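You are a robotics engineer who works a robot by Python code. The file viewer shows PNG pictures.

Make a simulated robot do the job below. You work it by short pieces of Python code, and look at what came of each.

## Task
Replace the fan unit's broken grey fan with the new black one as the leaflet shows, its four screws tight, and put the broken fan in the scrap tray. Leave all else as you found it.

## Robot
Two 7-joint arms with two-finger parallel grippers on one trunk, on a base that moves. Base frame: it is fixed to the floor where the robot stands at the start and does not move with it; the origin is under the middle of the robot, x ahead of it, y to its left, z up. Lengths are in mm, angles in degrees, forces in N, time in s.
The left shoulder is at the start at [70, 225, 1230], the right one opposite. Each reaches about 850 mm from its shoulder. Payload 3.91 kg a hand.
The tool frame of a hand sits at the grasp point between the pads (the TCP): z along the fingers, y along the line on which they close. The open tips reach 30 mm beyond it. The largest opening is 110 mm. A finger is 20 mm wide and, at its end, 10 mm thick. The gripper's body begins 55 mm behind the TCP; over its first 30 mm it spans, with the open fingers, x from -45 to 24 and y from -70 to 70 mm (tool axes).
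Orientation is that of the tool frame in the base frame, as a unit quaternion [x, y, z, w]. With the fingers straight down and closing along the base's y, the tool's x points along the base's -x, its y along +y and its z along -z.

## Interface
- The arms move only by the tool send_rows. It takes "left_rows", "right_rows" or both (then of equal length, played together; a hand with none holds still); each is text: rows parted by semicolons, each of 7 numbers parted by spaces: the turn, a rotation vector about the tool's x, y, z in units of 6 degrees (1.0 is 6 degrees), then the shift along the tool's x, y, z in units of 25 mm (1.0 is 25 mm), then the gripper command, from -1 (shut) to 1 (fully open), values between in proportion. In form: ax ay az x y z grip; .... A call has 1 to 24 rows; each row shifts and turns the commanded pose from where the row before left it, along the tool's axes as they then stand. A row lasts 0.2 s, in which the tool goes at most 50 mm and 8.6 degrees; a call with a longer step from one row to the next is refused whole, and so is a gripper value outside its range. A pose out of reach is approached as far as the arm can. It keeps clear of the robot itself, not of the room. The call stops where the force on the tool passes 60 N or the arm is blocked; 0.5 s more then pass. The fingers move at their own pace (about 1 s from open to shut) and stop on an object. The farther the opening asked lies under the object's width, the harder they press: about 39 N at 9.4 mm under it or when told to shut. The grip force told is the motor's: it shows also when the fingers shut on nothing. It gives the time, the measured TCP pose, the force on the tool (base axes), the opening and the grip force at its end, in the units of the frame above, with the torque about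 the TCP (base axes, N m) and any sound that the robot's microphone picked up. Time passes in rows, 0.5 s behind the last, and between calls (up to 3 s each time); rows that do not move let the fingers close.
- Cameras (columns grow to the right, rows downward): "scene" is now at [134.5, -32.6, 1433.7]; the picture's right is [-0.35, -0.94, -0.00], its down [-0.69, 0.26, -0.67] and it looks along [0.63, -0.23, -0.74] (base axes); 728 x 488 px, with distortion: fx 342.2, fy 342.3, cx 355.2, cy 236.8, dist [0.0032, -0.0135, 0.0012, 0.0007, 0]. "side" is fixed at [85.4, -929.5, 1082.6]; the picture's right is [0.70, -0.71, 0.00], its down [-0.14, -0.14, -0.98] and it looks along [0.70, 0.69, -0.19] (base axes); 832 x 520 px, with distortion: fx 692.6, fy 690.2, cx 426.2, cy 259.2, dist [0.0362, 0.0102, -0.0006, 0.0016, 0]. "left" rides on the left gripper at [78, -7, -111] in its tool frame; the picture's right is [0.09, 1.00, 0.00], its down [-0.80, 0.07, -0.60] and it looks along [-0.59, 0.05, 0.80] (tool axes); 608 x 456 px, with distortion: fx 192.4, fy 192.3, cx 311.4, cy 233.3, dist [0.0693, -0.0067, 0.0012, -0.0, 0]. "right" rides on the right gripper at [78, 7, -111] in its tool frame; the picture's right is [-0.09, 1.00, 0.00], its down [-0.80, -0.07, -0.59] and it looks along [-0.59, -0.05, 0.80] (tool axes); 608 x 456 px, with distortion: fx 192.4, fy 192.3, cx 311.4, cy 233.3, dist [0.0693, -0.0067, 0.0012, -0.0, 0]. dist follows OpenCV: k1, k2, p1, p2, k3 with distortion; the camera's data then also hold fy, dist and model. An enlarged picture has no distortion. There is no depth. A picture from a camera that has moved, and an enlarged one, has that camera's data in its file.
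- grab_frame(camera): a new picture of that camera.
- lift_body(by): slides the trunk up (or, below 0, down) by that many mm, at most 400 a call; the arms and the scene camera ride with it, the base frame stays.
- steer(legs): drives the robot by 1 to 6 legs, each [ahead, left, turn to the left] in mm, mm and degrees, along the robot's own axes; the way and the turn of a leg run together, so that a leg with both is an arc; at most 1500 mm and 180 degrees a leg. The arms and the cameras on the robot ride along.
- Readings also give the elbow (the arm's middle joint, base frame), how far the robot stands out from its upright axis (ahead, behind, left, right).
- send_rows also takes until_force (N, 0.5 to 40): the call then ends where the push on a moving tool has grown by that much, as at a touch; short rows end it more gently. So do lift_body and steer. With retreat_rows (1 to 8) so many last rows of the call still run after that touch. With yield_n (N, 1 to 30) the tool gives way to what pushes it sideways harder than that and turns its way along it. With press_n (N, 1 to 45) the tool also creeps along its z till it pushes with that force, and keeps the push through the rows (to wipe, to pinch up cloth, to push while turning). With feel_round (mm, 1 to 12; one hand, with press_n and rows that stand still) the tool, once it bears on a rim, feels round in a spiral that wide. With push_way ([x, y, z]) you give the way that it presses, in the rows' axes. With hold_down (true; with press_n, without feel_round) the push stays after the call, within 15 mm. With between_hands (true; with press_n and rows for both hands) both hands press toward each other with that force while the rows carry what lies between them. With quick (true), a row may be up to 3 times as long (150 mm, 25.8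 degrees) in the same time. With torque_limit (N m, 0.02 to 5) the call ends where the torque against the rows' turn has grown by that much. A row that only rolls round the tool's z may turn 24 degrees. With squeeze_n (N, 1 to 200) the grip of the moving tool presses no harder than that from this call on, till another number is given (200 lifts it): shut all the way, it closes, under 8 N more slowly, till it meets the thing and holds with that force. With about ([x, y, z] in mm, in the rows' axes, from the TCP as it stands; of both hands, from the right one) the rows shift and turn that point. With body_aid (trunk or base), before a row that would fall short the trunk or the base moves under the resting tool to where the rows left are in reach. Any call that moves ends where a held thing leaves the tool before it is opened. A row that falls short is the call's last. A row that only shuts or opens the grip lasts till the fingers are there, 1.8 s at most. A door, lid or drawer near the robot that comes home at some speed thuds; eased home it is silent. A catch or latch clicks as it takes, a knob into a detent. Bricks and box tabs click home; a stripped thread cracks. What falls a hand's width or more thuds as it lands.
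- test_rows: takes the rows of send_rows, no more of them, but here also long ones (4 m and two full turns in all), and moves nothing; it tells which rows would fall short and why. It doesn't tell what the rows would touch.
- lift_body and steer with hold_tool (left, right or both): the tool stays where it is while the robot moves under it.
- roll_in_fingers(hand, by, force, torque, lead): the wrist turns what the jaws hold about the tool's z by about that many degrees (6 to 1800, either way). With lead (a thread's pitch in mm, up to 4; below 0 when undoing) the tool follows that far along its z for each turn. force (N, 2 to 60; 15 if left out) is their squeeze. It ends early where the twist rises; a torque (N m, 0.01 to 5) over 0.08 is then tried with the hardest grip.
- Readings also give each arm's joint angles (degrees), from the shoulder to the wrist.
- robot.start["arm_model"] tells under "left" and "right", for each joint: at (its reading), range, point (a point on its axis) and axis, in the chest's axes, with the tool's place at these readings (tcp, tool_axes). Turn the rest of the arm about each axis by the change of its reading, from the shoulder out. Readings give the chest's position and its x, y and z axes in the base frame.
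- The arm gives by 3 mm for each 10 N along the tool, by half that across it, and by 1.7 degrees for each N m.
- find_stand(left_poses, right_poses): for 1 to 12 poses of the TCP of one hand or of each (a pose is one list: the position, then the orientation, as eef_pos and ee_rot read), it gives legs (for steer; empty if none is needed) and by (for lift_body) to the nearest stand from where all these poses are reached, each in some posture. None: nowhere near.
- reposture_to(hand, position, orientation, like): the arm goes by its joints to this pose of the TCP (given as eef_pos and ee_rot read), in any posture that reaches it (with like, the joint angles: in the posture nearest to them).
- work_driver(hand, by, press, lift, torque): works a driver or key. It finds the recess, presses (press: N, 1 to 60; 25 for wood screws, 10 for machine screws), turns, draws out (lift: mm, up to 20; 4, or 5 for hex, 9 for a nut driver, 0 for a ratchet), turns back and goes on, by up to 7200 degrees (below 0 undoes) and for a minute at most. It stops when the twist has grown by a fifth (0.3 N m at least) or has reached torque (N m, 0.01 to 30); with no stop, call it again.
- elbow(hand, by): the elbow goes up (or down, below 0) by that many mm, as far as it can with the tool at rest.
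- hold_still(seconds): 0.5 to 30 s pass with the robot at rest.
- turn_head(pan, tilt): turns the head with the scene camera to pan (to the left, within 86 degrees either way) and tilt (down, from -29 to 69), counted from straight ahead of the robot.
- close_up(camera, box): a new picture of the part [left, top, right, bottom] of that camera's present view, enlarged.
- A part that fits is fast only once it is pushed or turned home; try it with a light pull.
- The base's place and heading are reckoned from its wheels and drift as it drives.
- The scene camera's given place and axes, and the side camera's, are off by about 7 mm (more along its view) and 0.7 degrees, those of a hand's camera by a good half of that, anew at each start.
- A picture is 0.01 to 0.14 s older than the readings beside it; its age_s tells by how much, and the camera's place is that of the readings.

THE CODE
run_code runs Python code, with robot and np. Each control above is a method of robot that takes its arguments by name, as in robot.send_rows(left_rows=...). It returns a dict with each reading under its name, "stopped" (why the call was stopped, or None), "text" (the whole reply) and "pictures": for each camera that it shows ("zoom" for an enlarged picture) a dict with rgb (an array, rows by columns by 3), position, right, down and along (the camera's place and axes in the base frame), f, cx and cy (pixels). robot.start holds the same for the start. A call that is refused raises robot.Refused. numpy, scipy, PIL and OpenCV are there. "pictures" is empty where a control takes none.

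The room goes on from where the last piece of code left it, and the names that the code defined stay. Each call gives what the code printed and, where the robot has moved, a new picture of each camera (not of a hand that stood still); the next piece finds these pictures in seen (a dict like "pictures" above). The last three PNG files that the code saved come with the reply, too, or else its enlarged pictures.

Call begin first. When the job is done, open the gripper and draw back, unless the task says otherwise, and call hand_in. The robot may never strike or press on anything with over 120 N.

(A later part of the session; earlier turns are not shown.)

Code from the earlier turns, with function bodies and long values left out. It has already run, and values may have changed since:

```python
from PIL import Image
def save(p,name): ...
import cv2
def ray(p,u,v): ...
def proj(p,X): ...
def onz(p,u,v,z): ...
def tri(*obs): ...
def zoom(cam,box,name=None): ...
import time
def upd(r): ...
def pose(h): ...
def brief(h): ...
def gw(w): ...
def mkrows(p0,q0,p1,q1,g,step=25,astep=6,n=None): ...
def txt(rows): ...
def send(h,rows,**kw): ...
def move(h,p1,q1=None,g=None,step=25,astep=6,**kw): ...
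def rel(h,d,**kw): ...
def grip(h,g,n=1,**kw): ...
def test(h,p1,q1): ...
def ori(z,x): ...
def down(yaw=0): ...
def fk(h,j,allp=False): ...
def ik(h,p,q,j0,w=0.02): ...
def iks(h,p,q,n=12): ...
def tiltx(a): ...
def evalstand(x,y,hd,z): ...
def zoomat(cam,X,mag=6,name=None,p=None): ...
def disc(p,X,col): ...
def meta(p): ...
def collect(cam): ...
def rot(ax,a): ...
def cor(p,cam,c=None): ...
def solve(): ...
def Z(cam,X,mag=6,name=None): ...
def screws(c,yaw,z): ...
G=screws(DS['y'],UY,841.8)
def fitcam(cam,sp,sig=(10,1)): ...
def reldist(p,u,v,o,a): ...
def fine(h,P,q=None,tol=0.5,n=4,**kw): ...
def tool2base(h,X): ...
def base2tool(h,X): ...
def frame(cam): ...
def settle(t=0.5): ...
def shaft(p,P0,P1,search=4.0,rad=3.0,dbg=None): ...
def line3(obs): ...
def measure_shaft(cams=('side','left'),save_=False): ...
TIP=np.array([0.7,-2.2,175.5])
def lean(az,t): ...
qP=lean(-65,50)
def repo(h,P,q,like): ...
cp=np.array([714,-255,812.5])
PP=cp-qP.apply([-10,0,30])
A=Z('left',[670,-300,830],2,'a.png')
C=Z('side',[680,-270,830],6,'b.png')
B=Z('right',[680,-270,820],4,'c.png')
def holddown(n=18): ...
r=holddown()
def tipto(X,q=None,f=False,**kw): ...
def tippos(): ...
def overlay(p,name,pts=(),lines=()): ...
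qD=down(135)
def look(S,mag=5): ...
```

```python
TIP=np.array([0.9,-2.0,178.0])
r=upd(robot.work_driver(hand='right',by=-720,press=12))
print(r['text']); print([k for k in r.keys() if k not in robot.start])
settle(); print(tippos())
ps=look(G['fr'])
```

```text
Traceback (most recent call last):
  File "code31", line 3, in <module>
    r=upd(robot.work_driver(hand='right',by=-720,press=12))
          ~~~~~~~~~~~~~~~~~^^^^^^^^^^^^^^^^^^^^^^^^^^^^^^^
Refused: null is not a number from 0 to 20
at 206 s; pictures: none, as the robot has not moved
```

```python
try:
    r=upd(robot.work_driver(hand='right',by=-720,press=12,lift=4))
except robot.Refused as e:
    print('refused',e)
    r=upd(robot.work_driver(hand='right',by=-720,press=12,lift=4,torque=2.0))
print(r['text']); print([k for k in r.keys() if k not in robot.start])
settle(); print(tippos())
ps=look(G['fr'])
```

```text
time_s: 260.9
left_eef_pos: [709.4, -242.8, 841.1]
left_ee_rot: [0.759, -0.485, 0.367, 0.234]
left_wrist_force: [0.8, 0.9, 17.4]
left_still pressing with: 18
left_ft_torque: [-0.29, -0.14, 0.0]
left_gripper_width: 0.2
left_finger_force: 30.0
left_joint angles: [36.1, 53.0, -68.9, 106.3, -21.6, -12.3, -125.7]
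left_elbow: [486.4, 187.9, 1077.1]
right_eef_pos: [623.0, -343.0, 1021.6]
right_ee_rot: [0.296, 0.955, 0.004, 0.003]
right_wrist_force: [0.0, 0.8, -0.7]
right_ft_torque: [-0.02, 0.0, 0.02]
right_gripper_width: 31.2
right_finger_force: 37.3
right_joint angles: [141.4, 7.4, -136.7, 114.1, -36.4, 32.7, -144.4]
right_elbow: [437.8, -519.7, 1455.4]
trunk travel left (down, up): [-725.0, 215.0]
robot x, y, heading: [215.2, -222.3, -10.1]
stands out: [516.0, 265.0, 530.0, 322.0]
chest position: [220.5, -223.8, 1231.5]
chest axes: [[0.9845, -0.1753, -0.002], [0.1753, 0.9845, -0.0008], [0.0021, 0.0004, 1.0]]
head pan, tilt: [2.0, 59.9]
turned: -493.0
['left_still pressing with', 'turned']
[ 622.91 -342.86  843.69]
at 261 s; pictures: scene, right, side, side.png, left.png, right.png
```

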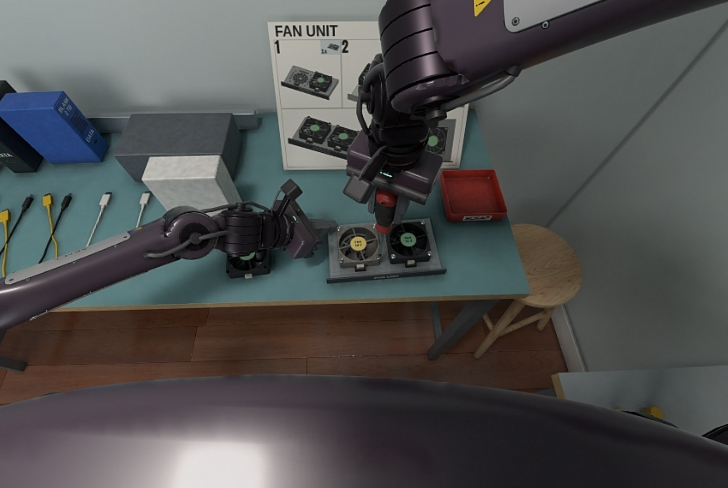

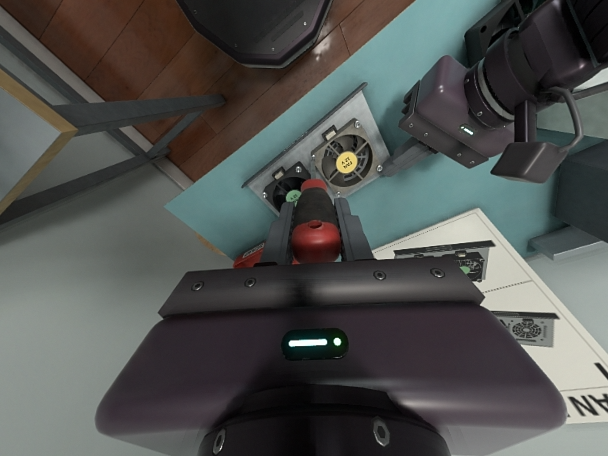

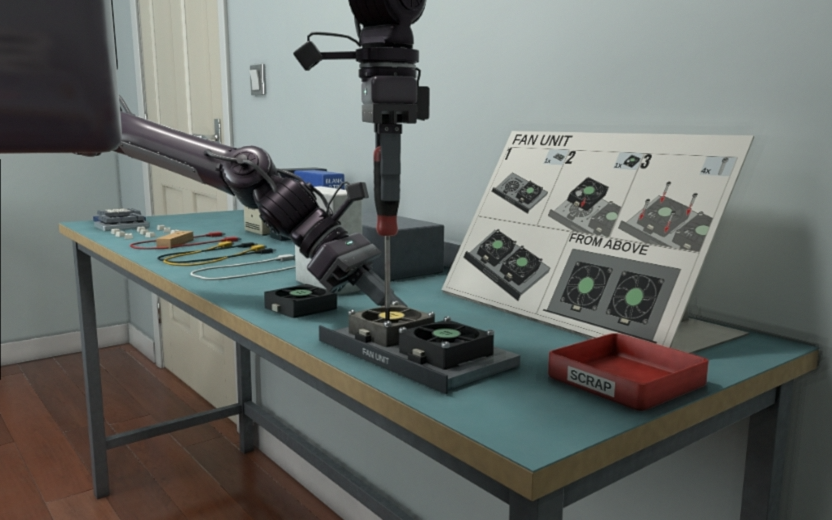

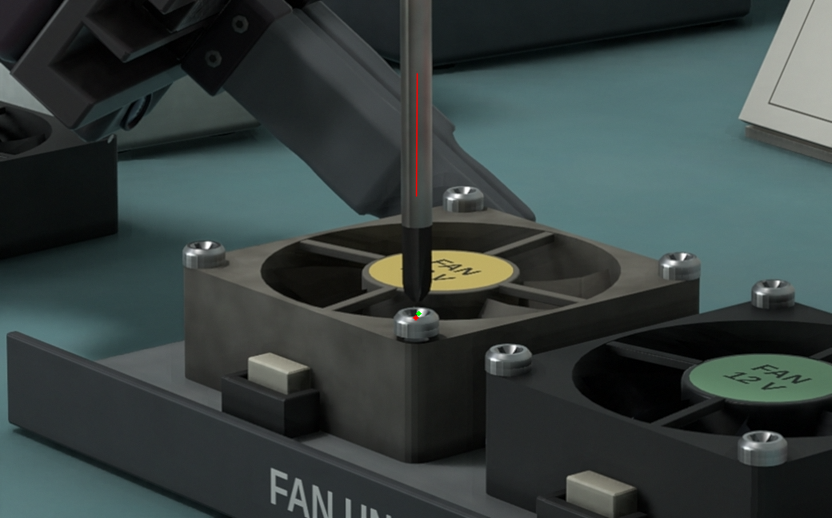

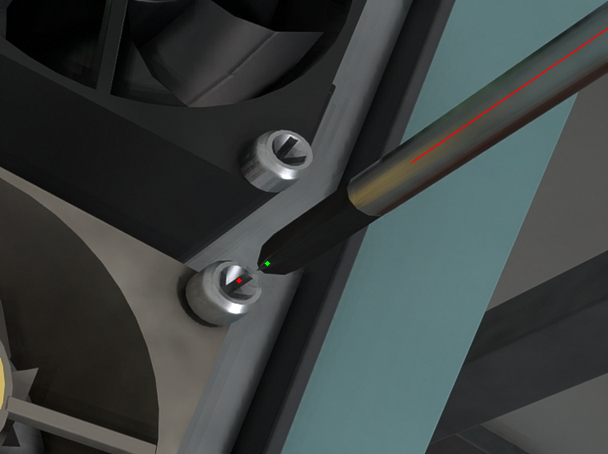

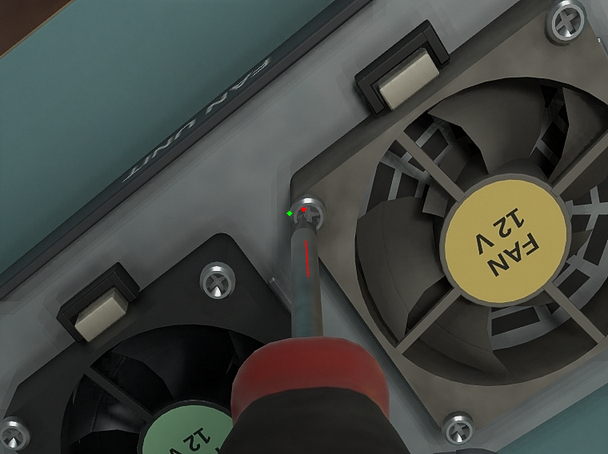

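```python
def drive(by,press=10,lift=4,**kw):
    t=time.time(); r=upd(robot.work_driver(hand='right',by=by,press=press,lift=lift,**kw))
    ex={k:v for k,v in r.items() if k not in robot.start and k!='left_still pressing with'}
    print('drive',ex,'stopped:',r['stopped'],'| tail:',r['text'].split('head pan, tilt')[1].split('\n',1)[1:] ,'pos',pose('right')[0],'z',np.round(pose('right')[1].as_matrix()[:2,2],3).tolist(),'wall %.0f'%(time.time()-t)); return r
def strip(ims,name,crop=None):
    Image.fromarray(np.concatenate([im if crop is None else im[crop[1]:crop[3],crop[0]:crop[2]] for im in ims],1).astype(np.uint8)).save(name)
a=[];b=[]
for i in range(2):
    r=drive(-1800)
    a.append(Z('side',G['fr']+[0,0,8])['rgb']); b.append(Z('left',G['fr']+[0,0,8])['rgb'])
    if r['stopped']: break
strip(a,'a.png',(316,140,516,380)); strip(b,'b.png',(154,100,454,350))
```

```text
drive {'turned': -1091.0} stopped: None | tail: ['turned: -1091.0'] pos [ 622.8 -341.9 1025.2] z [0.007, 0.006] wall 124
drive {'turned': -886.0} stopped: None | tail: ['turned: -886.0'] pos [ 622.7 -341.7 1024.9] z [0.007, 0.006] wall 120
at 362 s; pictures: scene, right, side, a.png, b.png
```

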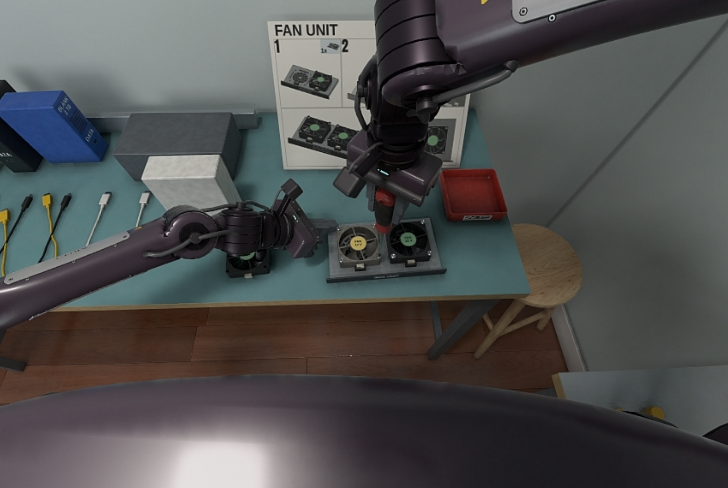

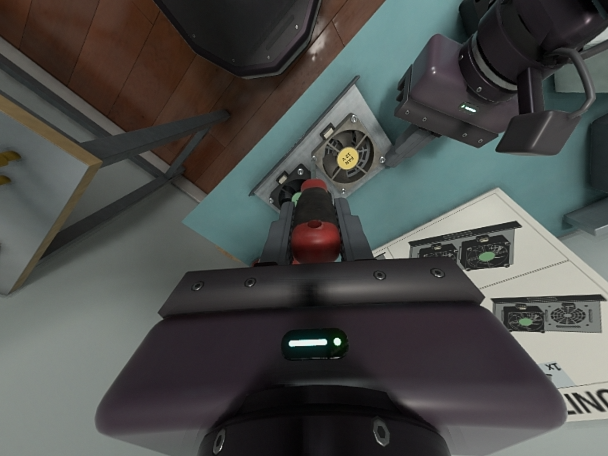

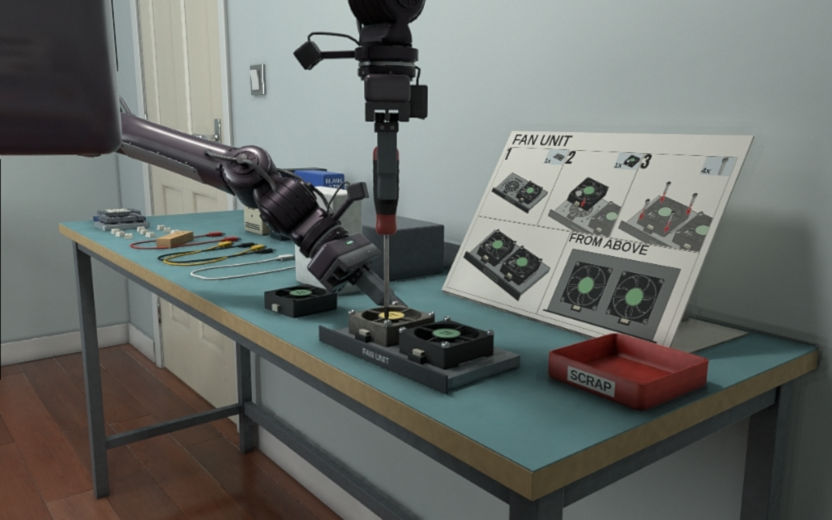

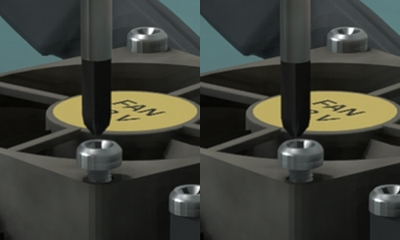

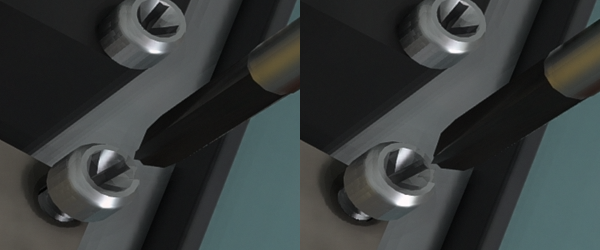

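```python
settle()
ps={c:Z(c,G['fr']+[0,0,8]) for c in('side','left')}
t=tri((ps['side'],316+96,140+138),(ps['left'],154+130,100+163)); print(t,base2tool('right',t[0]))
TIP=np.array([0.5,0.3,177.0])
rel('right',[0,0,25]); 
move('right',pose('right')[0],down(225))
tipto(G['br']+[0,0,30],qD); tipto(G['br']+[0,0,6],qD,f=True); settle(); brief('right'); print(tippos())
ps=look(G['br'])
```

```text
(array([ 624.31, -338.71,  845.69]), array([0.49, 0.49])) [  0.37   0.76 178.73]
right [ 697.1 -343.2 1024.7] z [0.002, -0.01, -1.0] x [0.709, -0.705, 0.009] F [0.0, -0.3, -1.2] T [0.0, -0.03, -0.01] w 31.2 gf 37.3 j [118.9, 11.8, -117.3, 91.5, -68.8, 27.2, 22.8] stop None
[ 697.69 -345.48  847.71]
at 373 s; pictures: scene, right, side, side.png, left.png, right.png
```

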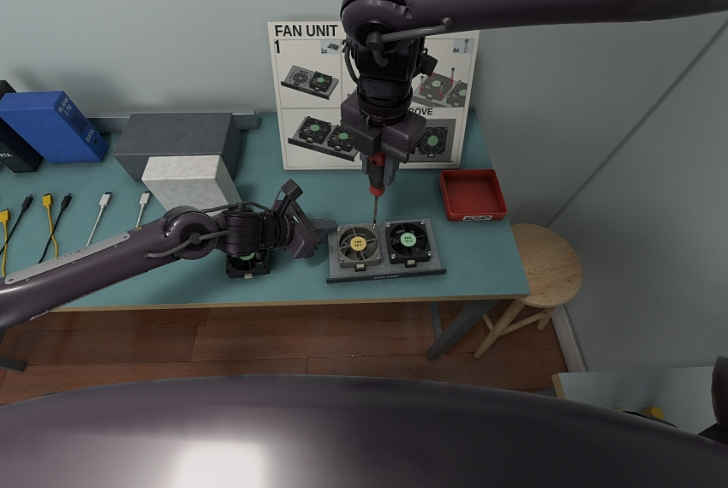

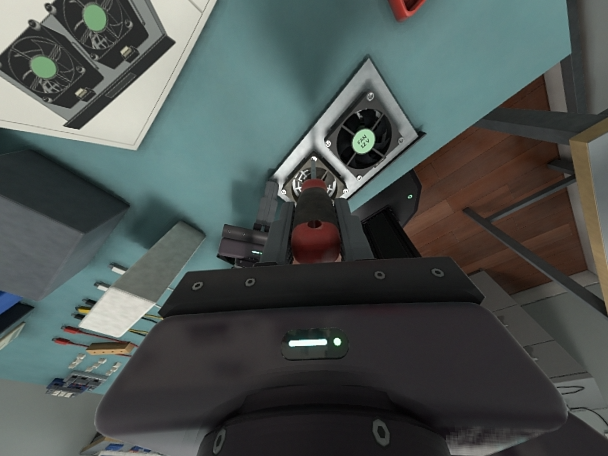

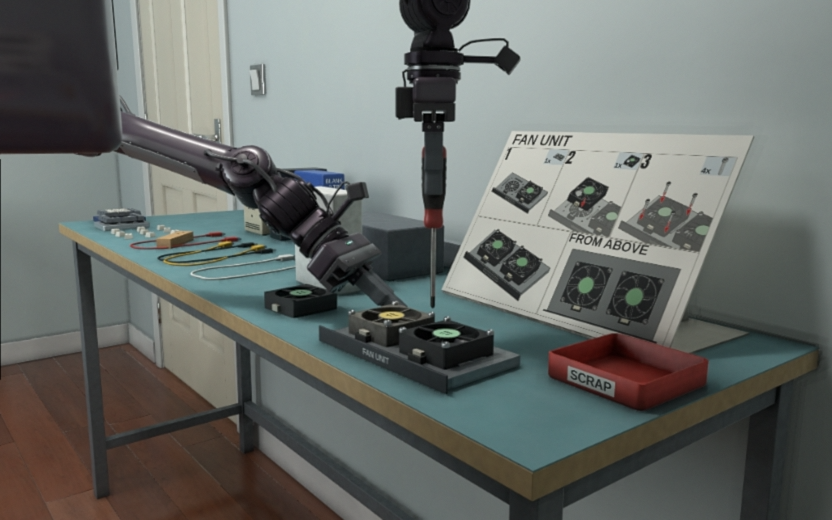

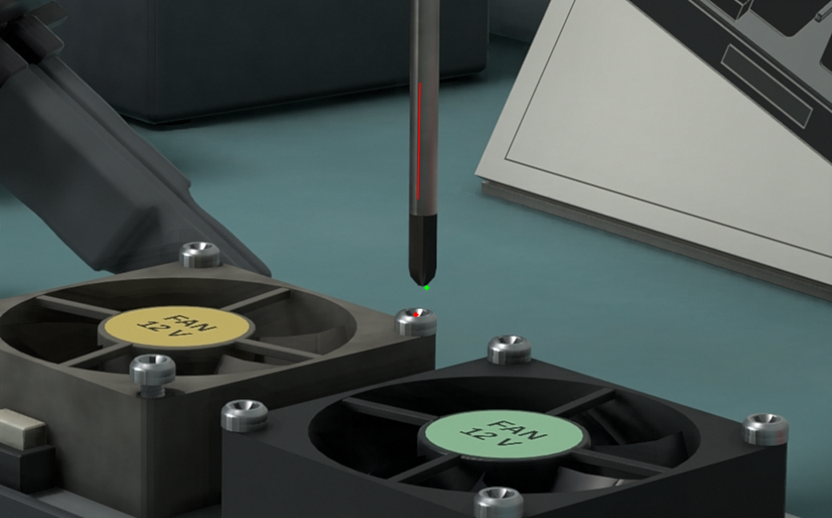

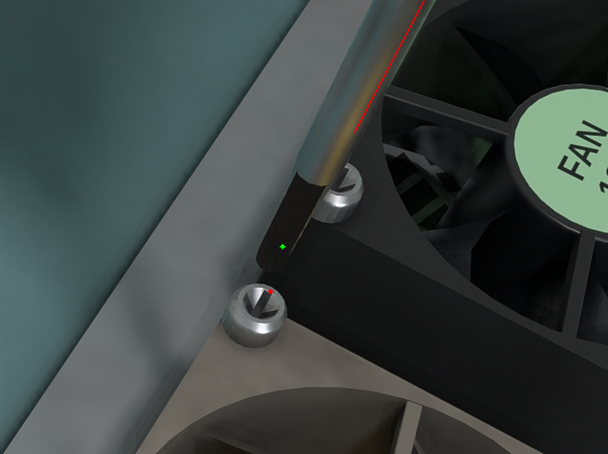

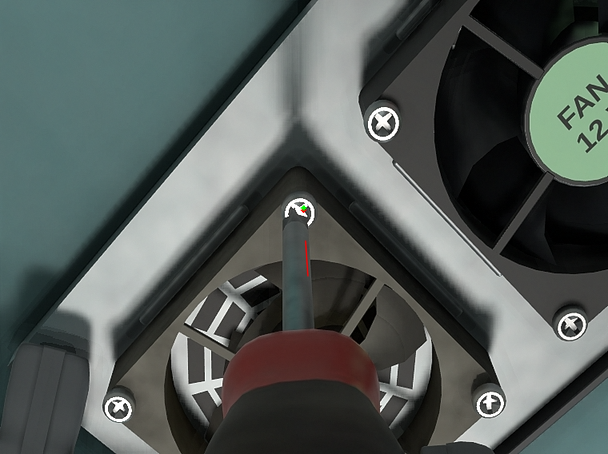

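```python
def offs(ps,tipuv,scruv,cams=('side','left')):
    t=tri(*[(ps[c],*uv) for c,uv in zip(cams,tipuv)]); s=tri(*[(ps[c],*uv) for c,uv in zip(cams,scruv)])
    print('tip',t,'screw',s,'diff',t[0]-s[0],'tool',base2tool('right',t[0])); return t[0]-s[0]
d=offs(ps,[(422,288),(263,272)],[(415,313),(260,300)])
rel('right',[-d[0],-d[1],0]); settle()
ps=look(G['br'])
```

```text
tip (array([ 698.9 , -342.26,  846.27]), array([0.74, 0.74])) screw (array([ 697.16, -342.44,  841.39]), array([0.36, 0.36])) diff [1.74 0.18 4.88] tool [ -0.92  -2.85 178.42]
at 374 s; pictures: scene, side, side.png, left.png, right.png
```

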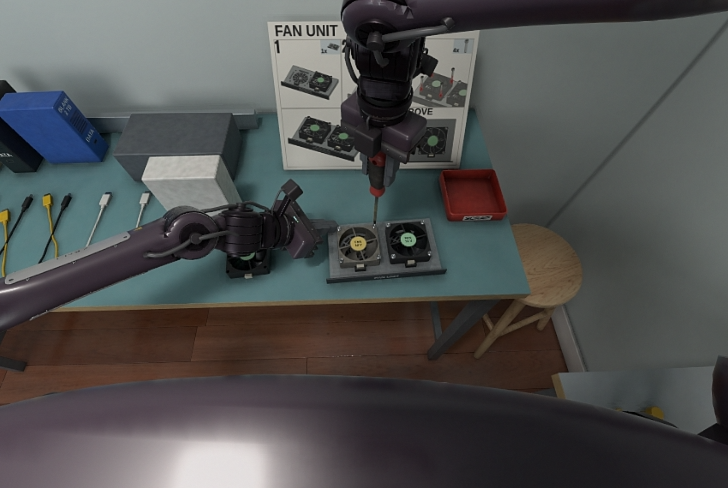

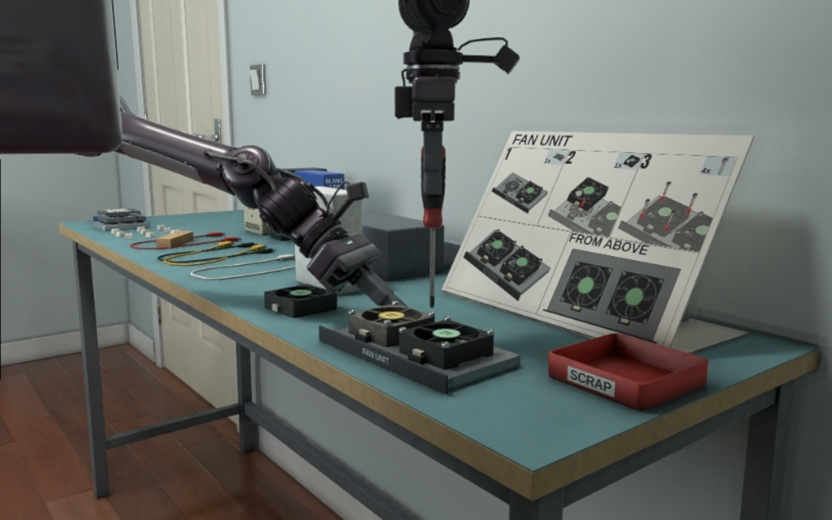

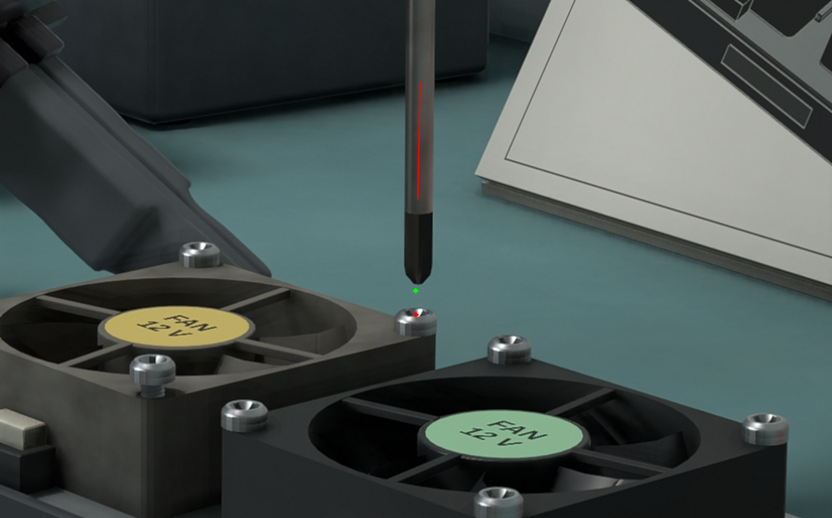

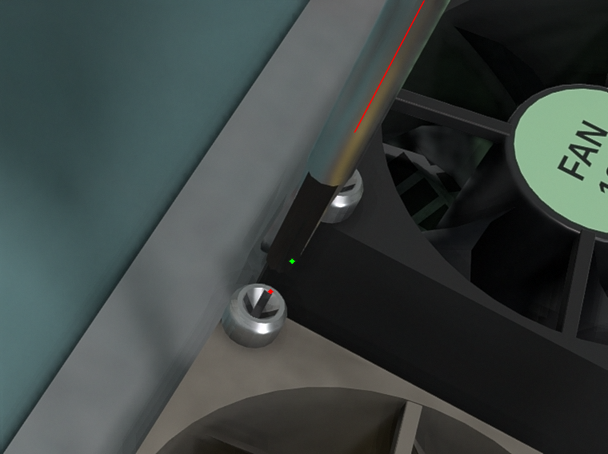

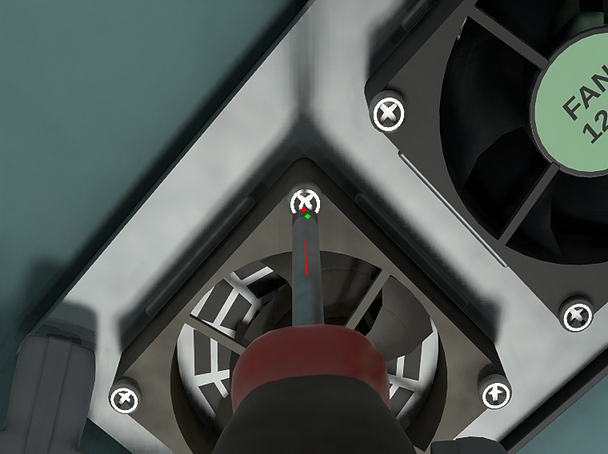

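```python
def undo(S,total=2000,maxcalls=3):
    a=[];b=[];done=0
    for i in range(maxcalls):
        r=drive(-max(360,total-done),press=12 if done==0 else 10); done+=-r.get('turned',0)
        a.append(Z('side',S+[0,0,8])['rgb']); b.append(Z('left',S+[0,0,8])['rgb'])
        if r['stopped'] or done>=total-100: break
    strip(a,'a.png',(316,140,516,380)); strip(b,'b.png',(154,80,454,380)); return done
undo(G['br'])
```

```text
drive {'turned': -483.0} stopped: None | tail: ['turned: -483.0'] pos [ 695.1 -344.6 1022.2] z [0.002, -0.005] wall 120
drive {'turned': -1090.0} stopped: None | tail: ['turned: -1090.0'] pos [ 695.  -344.6 1023.6] z [0.001, -0.003] wall 104
drive {'turned': -105.0} stopped: the driver slides in the grip | tail: ['turned: -105.0\nstopped: the driver slides in the grip'] pos [ 697.2 -344.  1017. ] z [-0.008, -0.003] wall 20
at 486 s; pictures: scene, right, side, a.png, b.png
```

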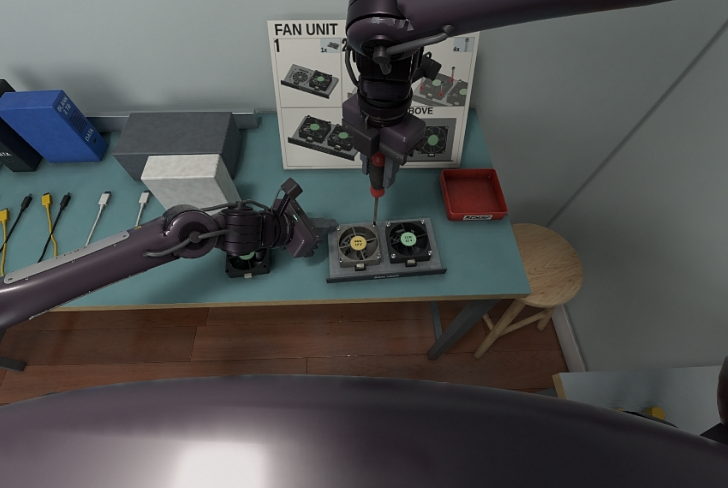

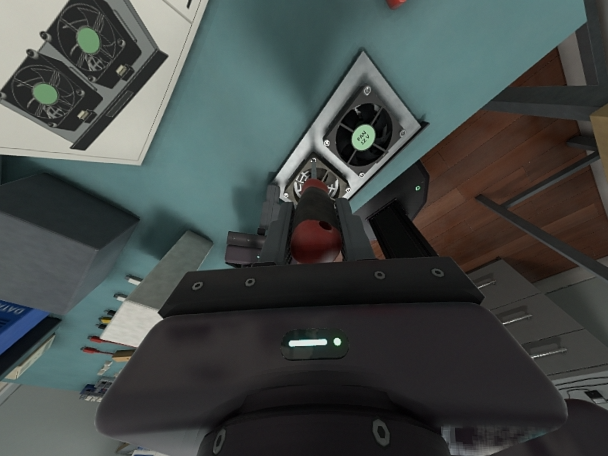

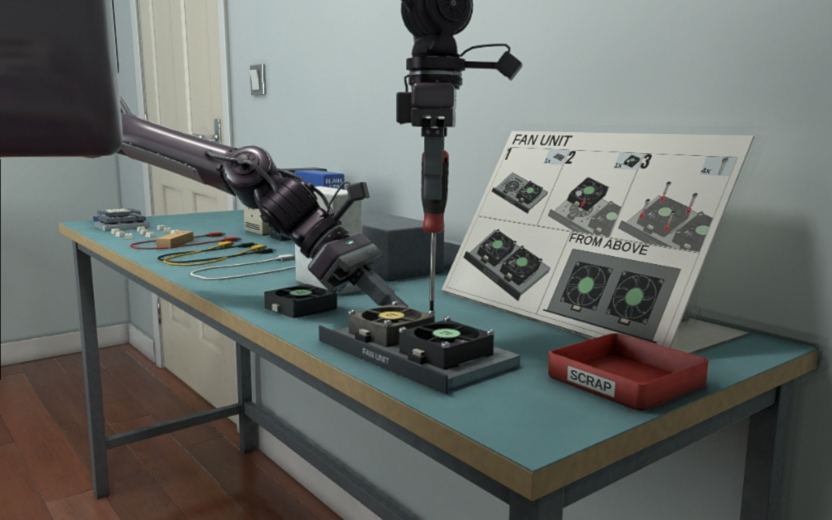

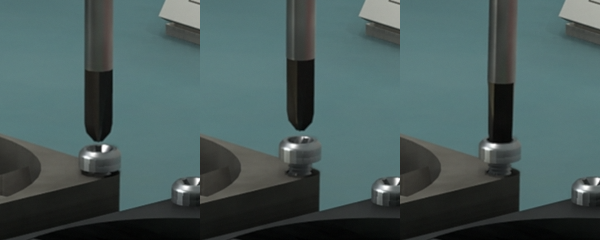

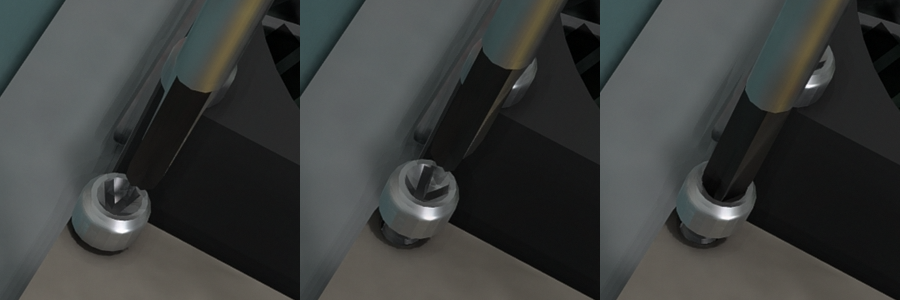

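```python
settle(); brief('right'); brief('left')
r=rel('right',[0,0,14],step=3,until_force=8); settle(); brief('right')
ps=look(G['br'])
B=Z('right',tool2base('right',[0,0,60]),3,'right.png')
```

```text
right [ 697.1 -344.1 1018.9] z [-0.006, 0.001, -1.0] x [0.657, -0.754, -0.005] F [0.1, 0.6, -0.6] T [0.0, 0.07, 0.0] w 33.4 gf 38.9 j [124.9, 8.8, -126.4, 93.1, -58.0, 33.2, 31.3] stop None
left [ 710.  -244.4  839.8] z [0.334, -0.71, -0.62] x [0.257, -0.564, 0.785] F [-0.3, 0.4, 18.3] T [-0.3, -0.14, 0.0] w 0.2 gf 31.0 j [36.3, 53.1, -68.7, 106.7, -21.8, -12.8, -125.5] stop None
right [ 697.4 -343.5 1033.6] z [-0.007, -0.001, -1.0] x [0.657, -0.754, -0.004] F [0.6, -0.2, -0.8] T [-0.02, 0.04, -0.02] w 33.4 gf 38.3 j [126.3, 8.9, -125.7, 92.9, -59.2, 34.6, 30.9] stop None
at 488 s; pictures: scene, right, side, side.png, left.png, right.png
```

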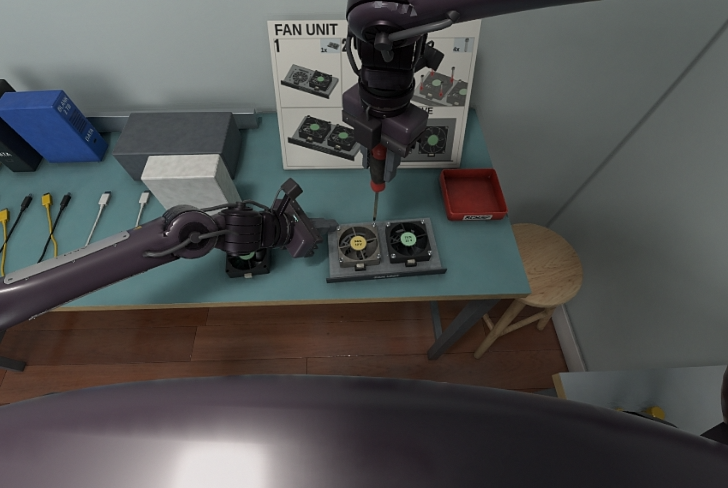

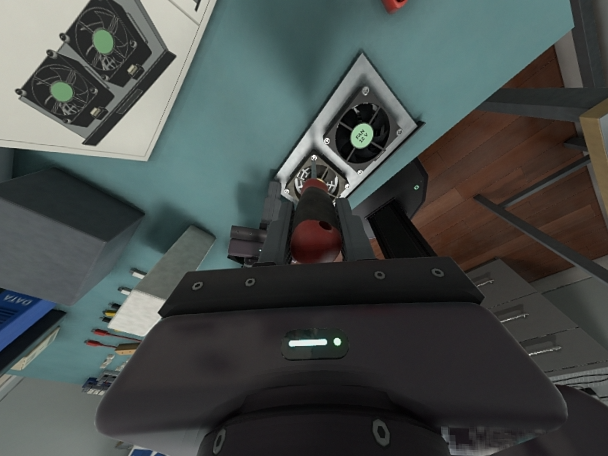

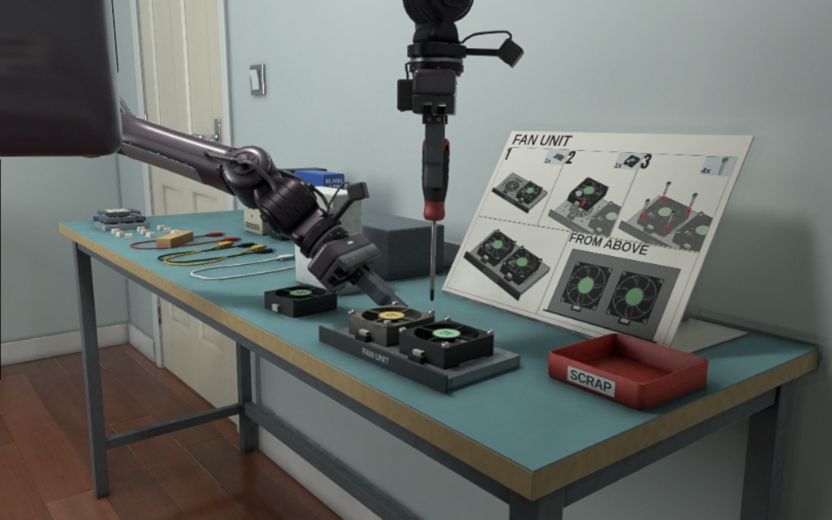

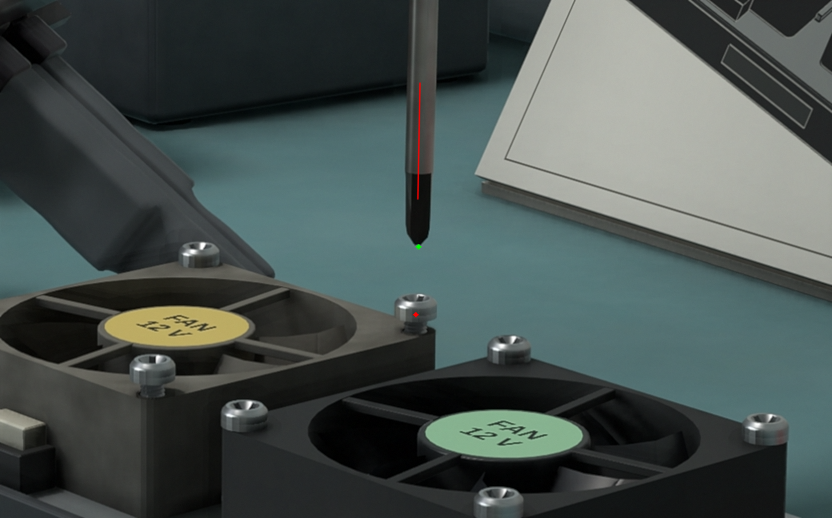

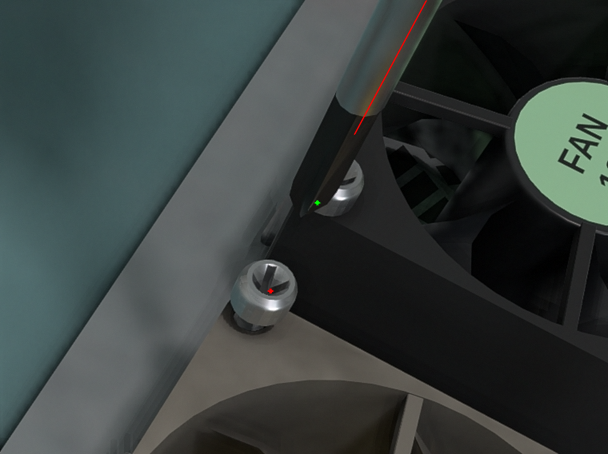

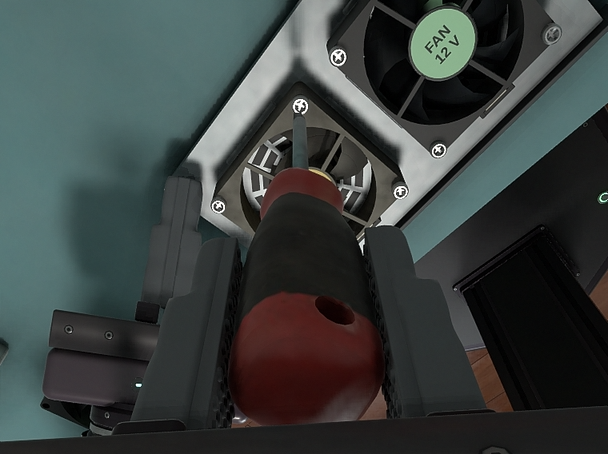

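```python
TIP=np.array([0.3,-1.0,177.0])
rel('right',[0,0,12])
tipto(G['fl']+[0,0,26],qD); tipto(G['fl']+[0,0,6],qD,f=True); settle(); brief('right'); print(tippos())
ps=look(G['fl'])
```

```text
right [ 629.2 -271.  1026.5] z [0.001, -0.003, -1.0] x [0.705, -0.709, 0.003] F [-0.3, -0.1, 0.3] T [-0.03, -0.02, 0.01] w 33.4 gf 38.5 j [126.9, 4.8, -117.4, 103.8, -58.1, 30.0, 43.7] stop None
[ 630.31 -270.97  849.5 ]
at 493 s; pictures: scene, right, side, side.png, left.png, right.png
```

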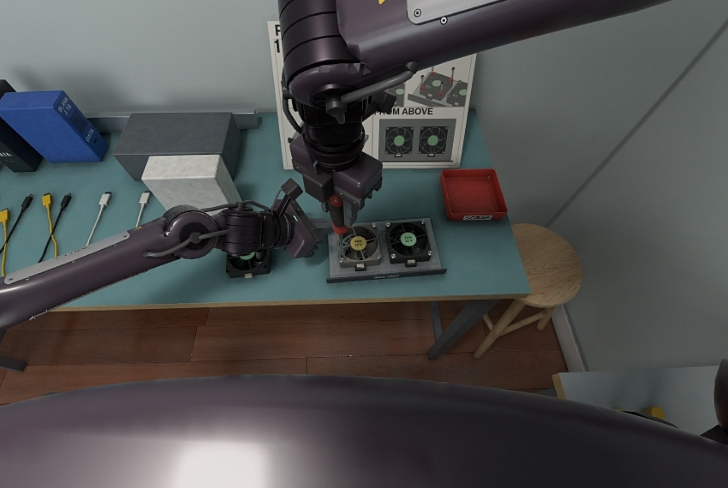

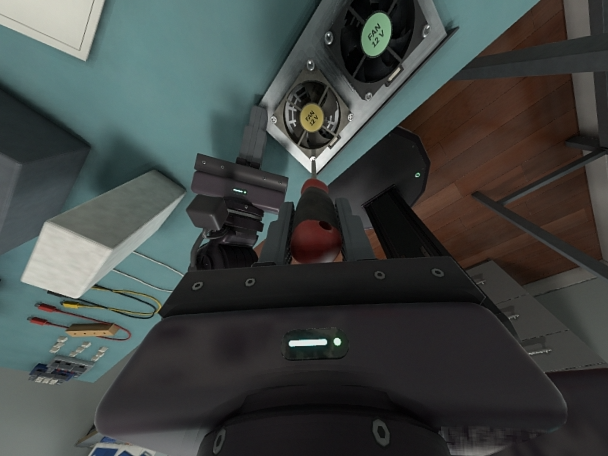

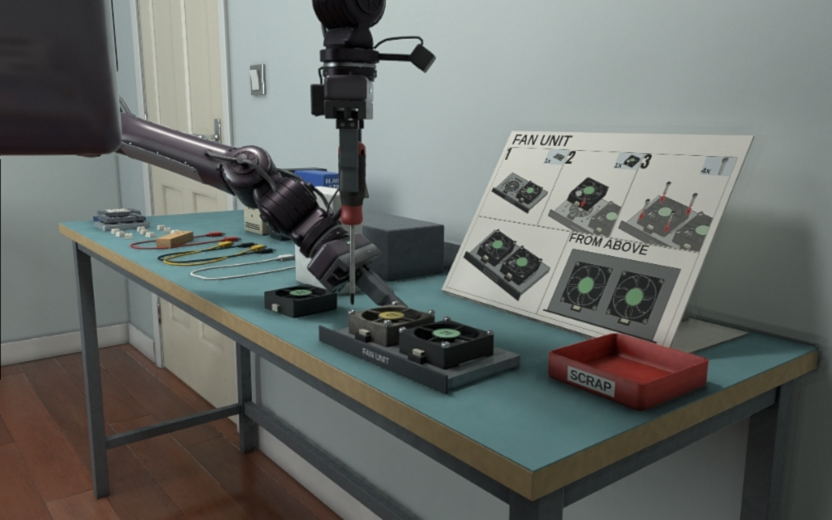

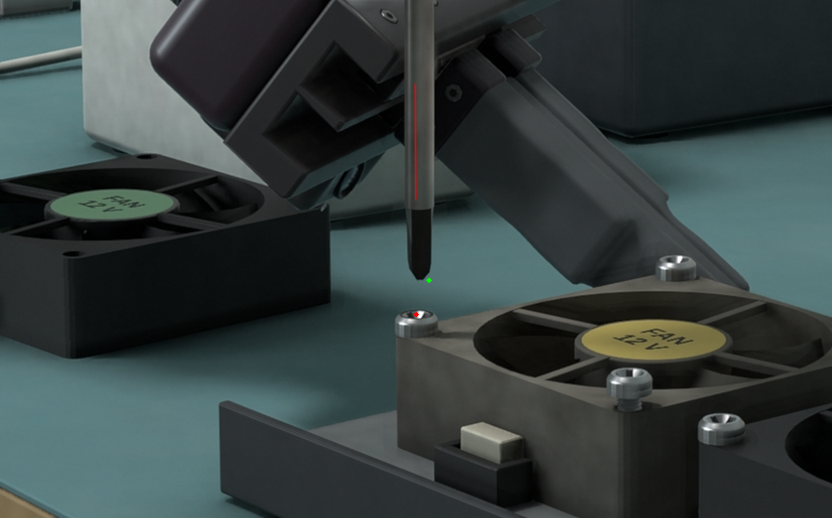

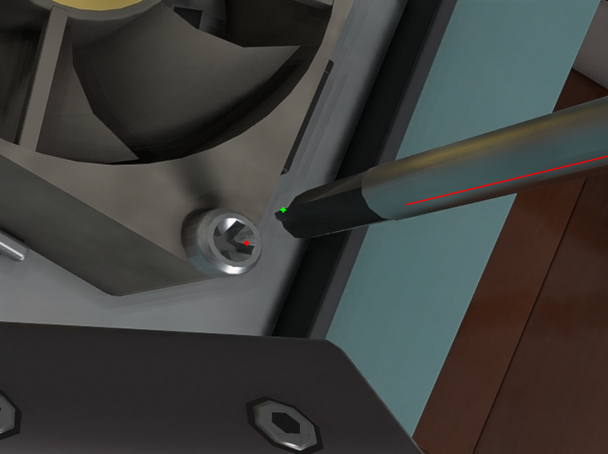

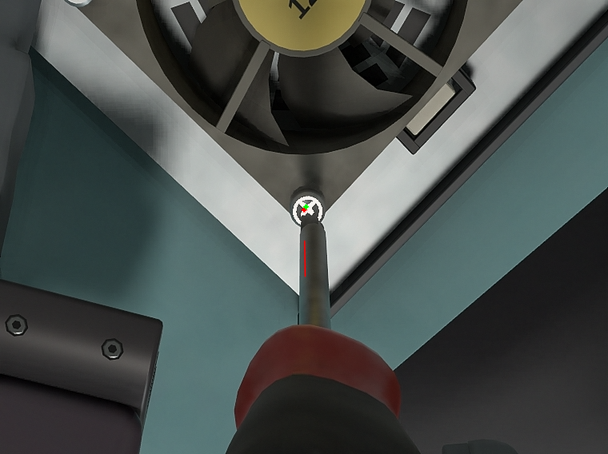

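```python
d=offs(ps,[(419,280),(276,217)],[(416,315),(236,240)])
rel('right',[-d[0],-d[1],-1]); settle()
ps=look(G['fl']); strip([ps['side']['rgb'][140:380,316:516],ps['left']['rgb'][120:360,154:454]],'c.png')
undo(G['fl'],1750)
brief('right')
```

```text
tip (array([ 629.98, -269.36,  849.14]), array([0.75, 0.75])) screw (array([ 629.58, -268.18,  841.36]), array([0.36, 0.36])) diff [ 0.4  -1.18  7.78] tool [ -1.08  -1.9  177.35]
drive {'turned': -121.0} stopped: None | tail: ['turned: -121.0'] pos [ 626.  -269.3 1021.5] z [0.003, -0.007] wall 112
drive {'turned': -1090.0} stopped: None | tail: ['turned: -1090.0'] pos [ 628.  -270.8 1023.4] z [-0.001, 0.004] wall 98
drive {'turned': -537.0} stopped: None | tail: ['turned: -537.0'] pos [ 628.2 -268.4 1019.9] z [-0.003, 0.004] wall 55
right [ 628.2 -268.4 1019.9] z [-0.003, 0.004, -1.0] x [-0.64, 0.768, 0.004] F [-0.5, 0.9, -0.9] T [0.01, -0.02, 0.03] w 33.4 gf 38.5 j [144.5, -7.5, -136.9, 107.4, -23.8, 38.4, -115.1] stop None
at 621 s; pictures: scene, right, side, c.png, a.png, b.png
```

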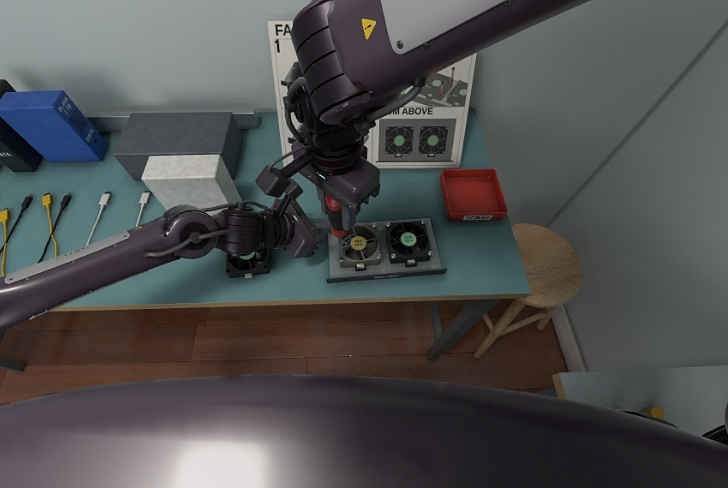

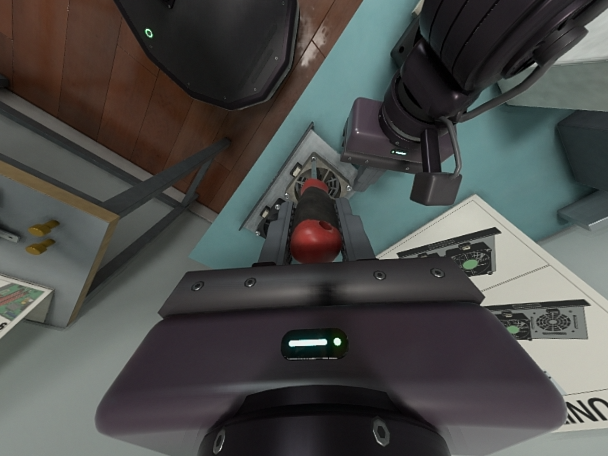

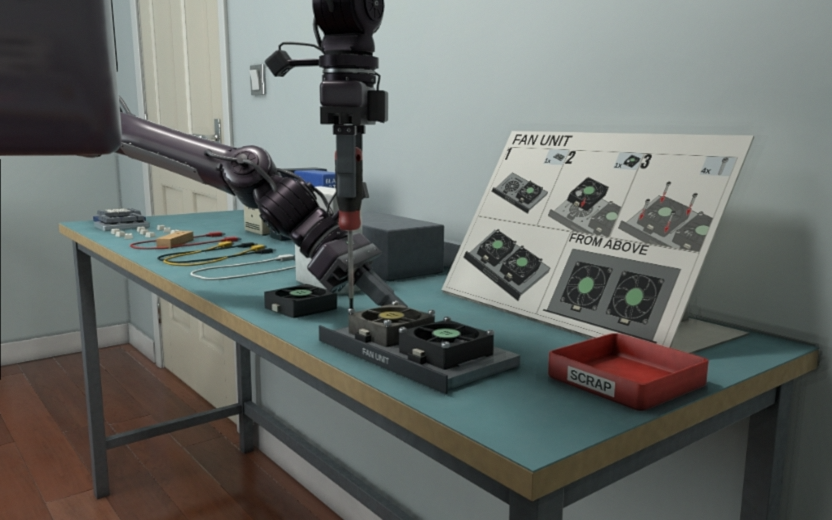

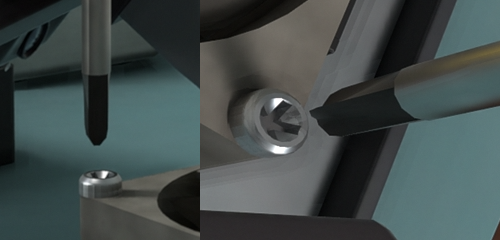

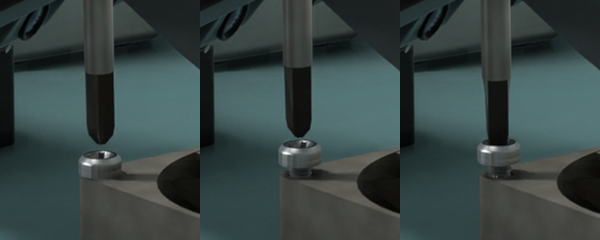

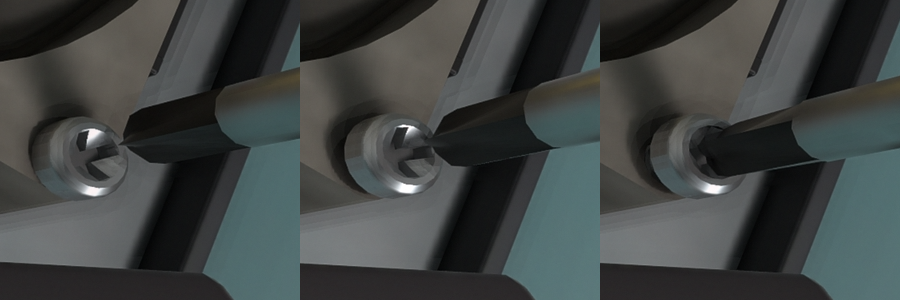

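```python
rel('right',[0,0,12],step=3,until_force=8); rel('right',[0,0,18])
move('right',pose('right')[0],down(220))
print('left cam',tool2base('left',[78,-7,-111]))
tipto(G['bl']+[0,-15,26],qD); tipto(G['bl']+[0,0,6],qD,f=True,until_force=6); settle(); brief('right'); print(tippos())
ps=look(G['bl'])
```

```text
left cam [ 698.47 -206.85  971.56]
right [ 697.4 -273.  1025.6] z [0.005, -0.004, -1.0] x [0.704, -0.711, 0.006] F [0.3, 0.8, -0.5] T [0.02, 0.0, 0.01] w 33.4 gf 39.6 j [117.9, 1.4, -114.7, 85.0, -68.5, 29.3, 28.4] stop None
[ 699.17 -273.25  848.61]
at 634 s; pictures: scene, right, side, side.png, left.png, right.png
```

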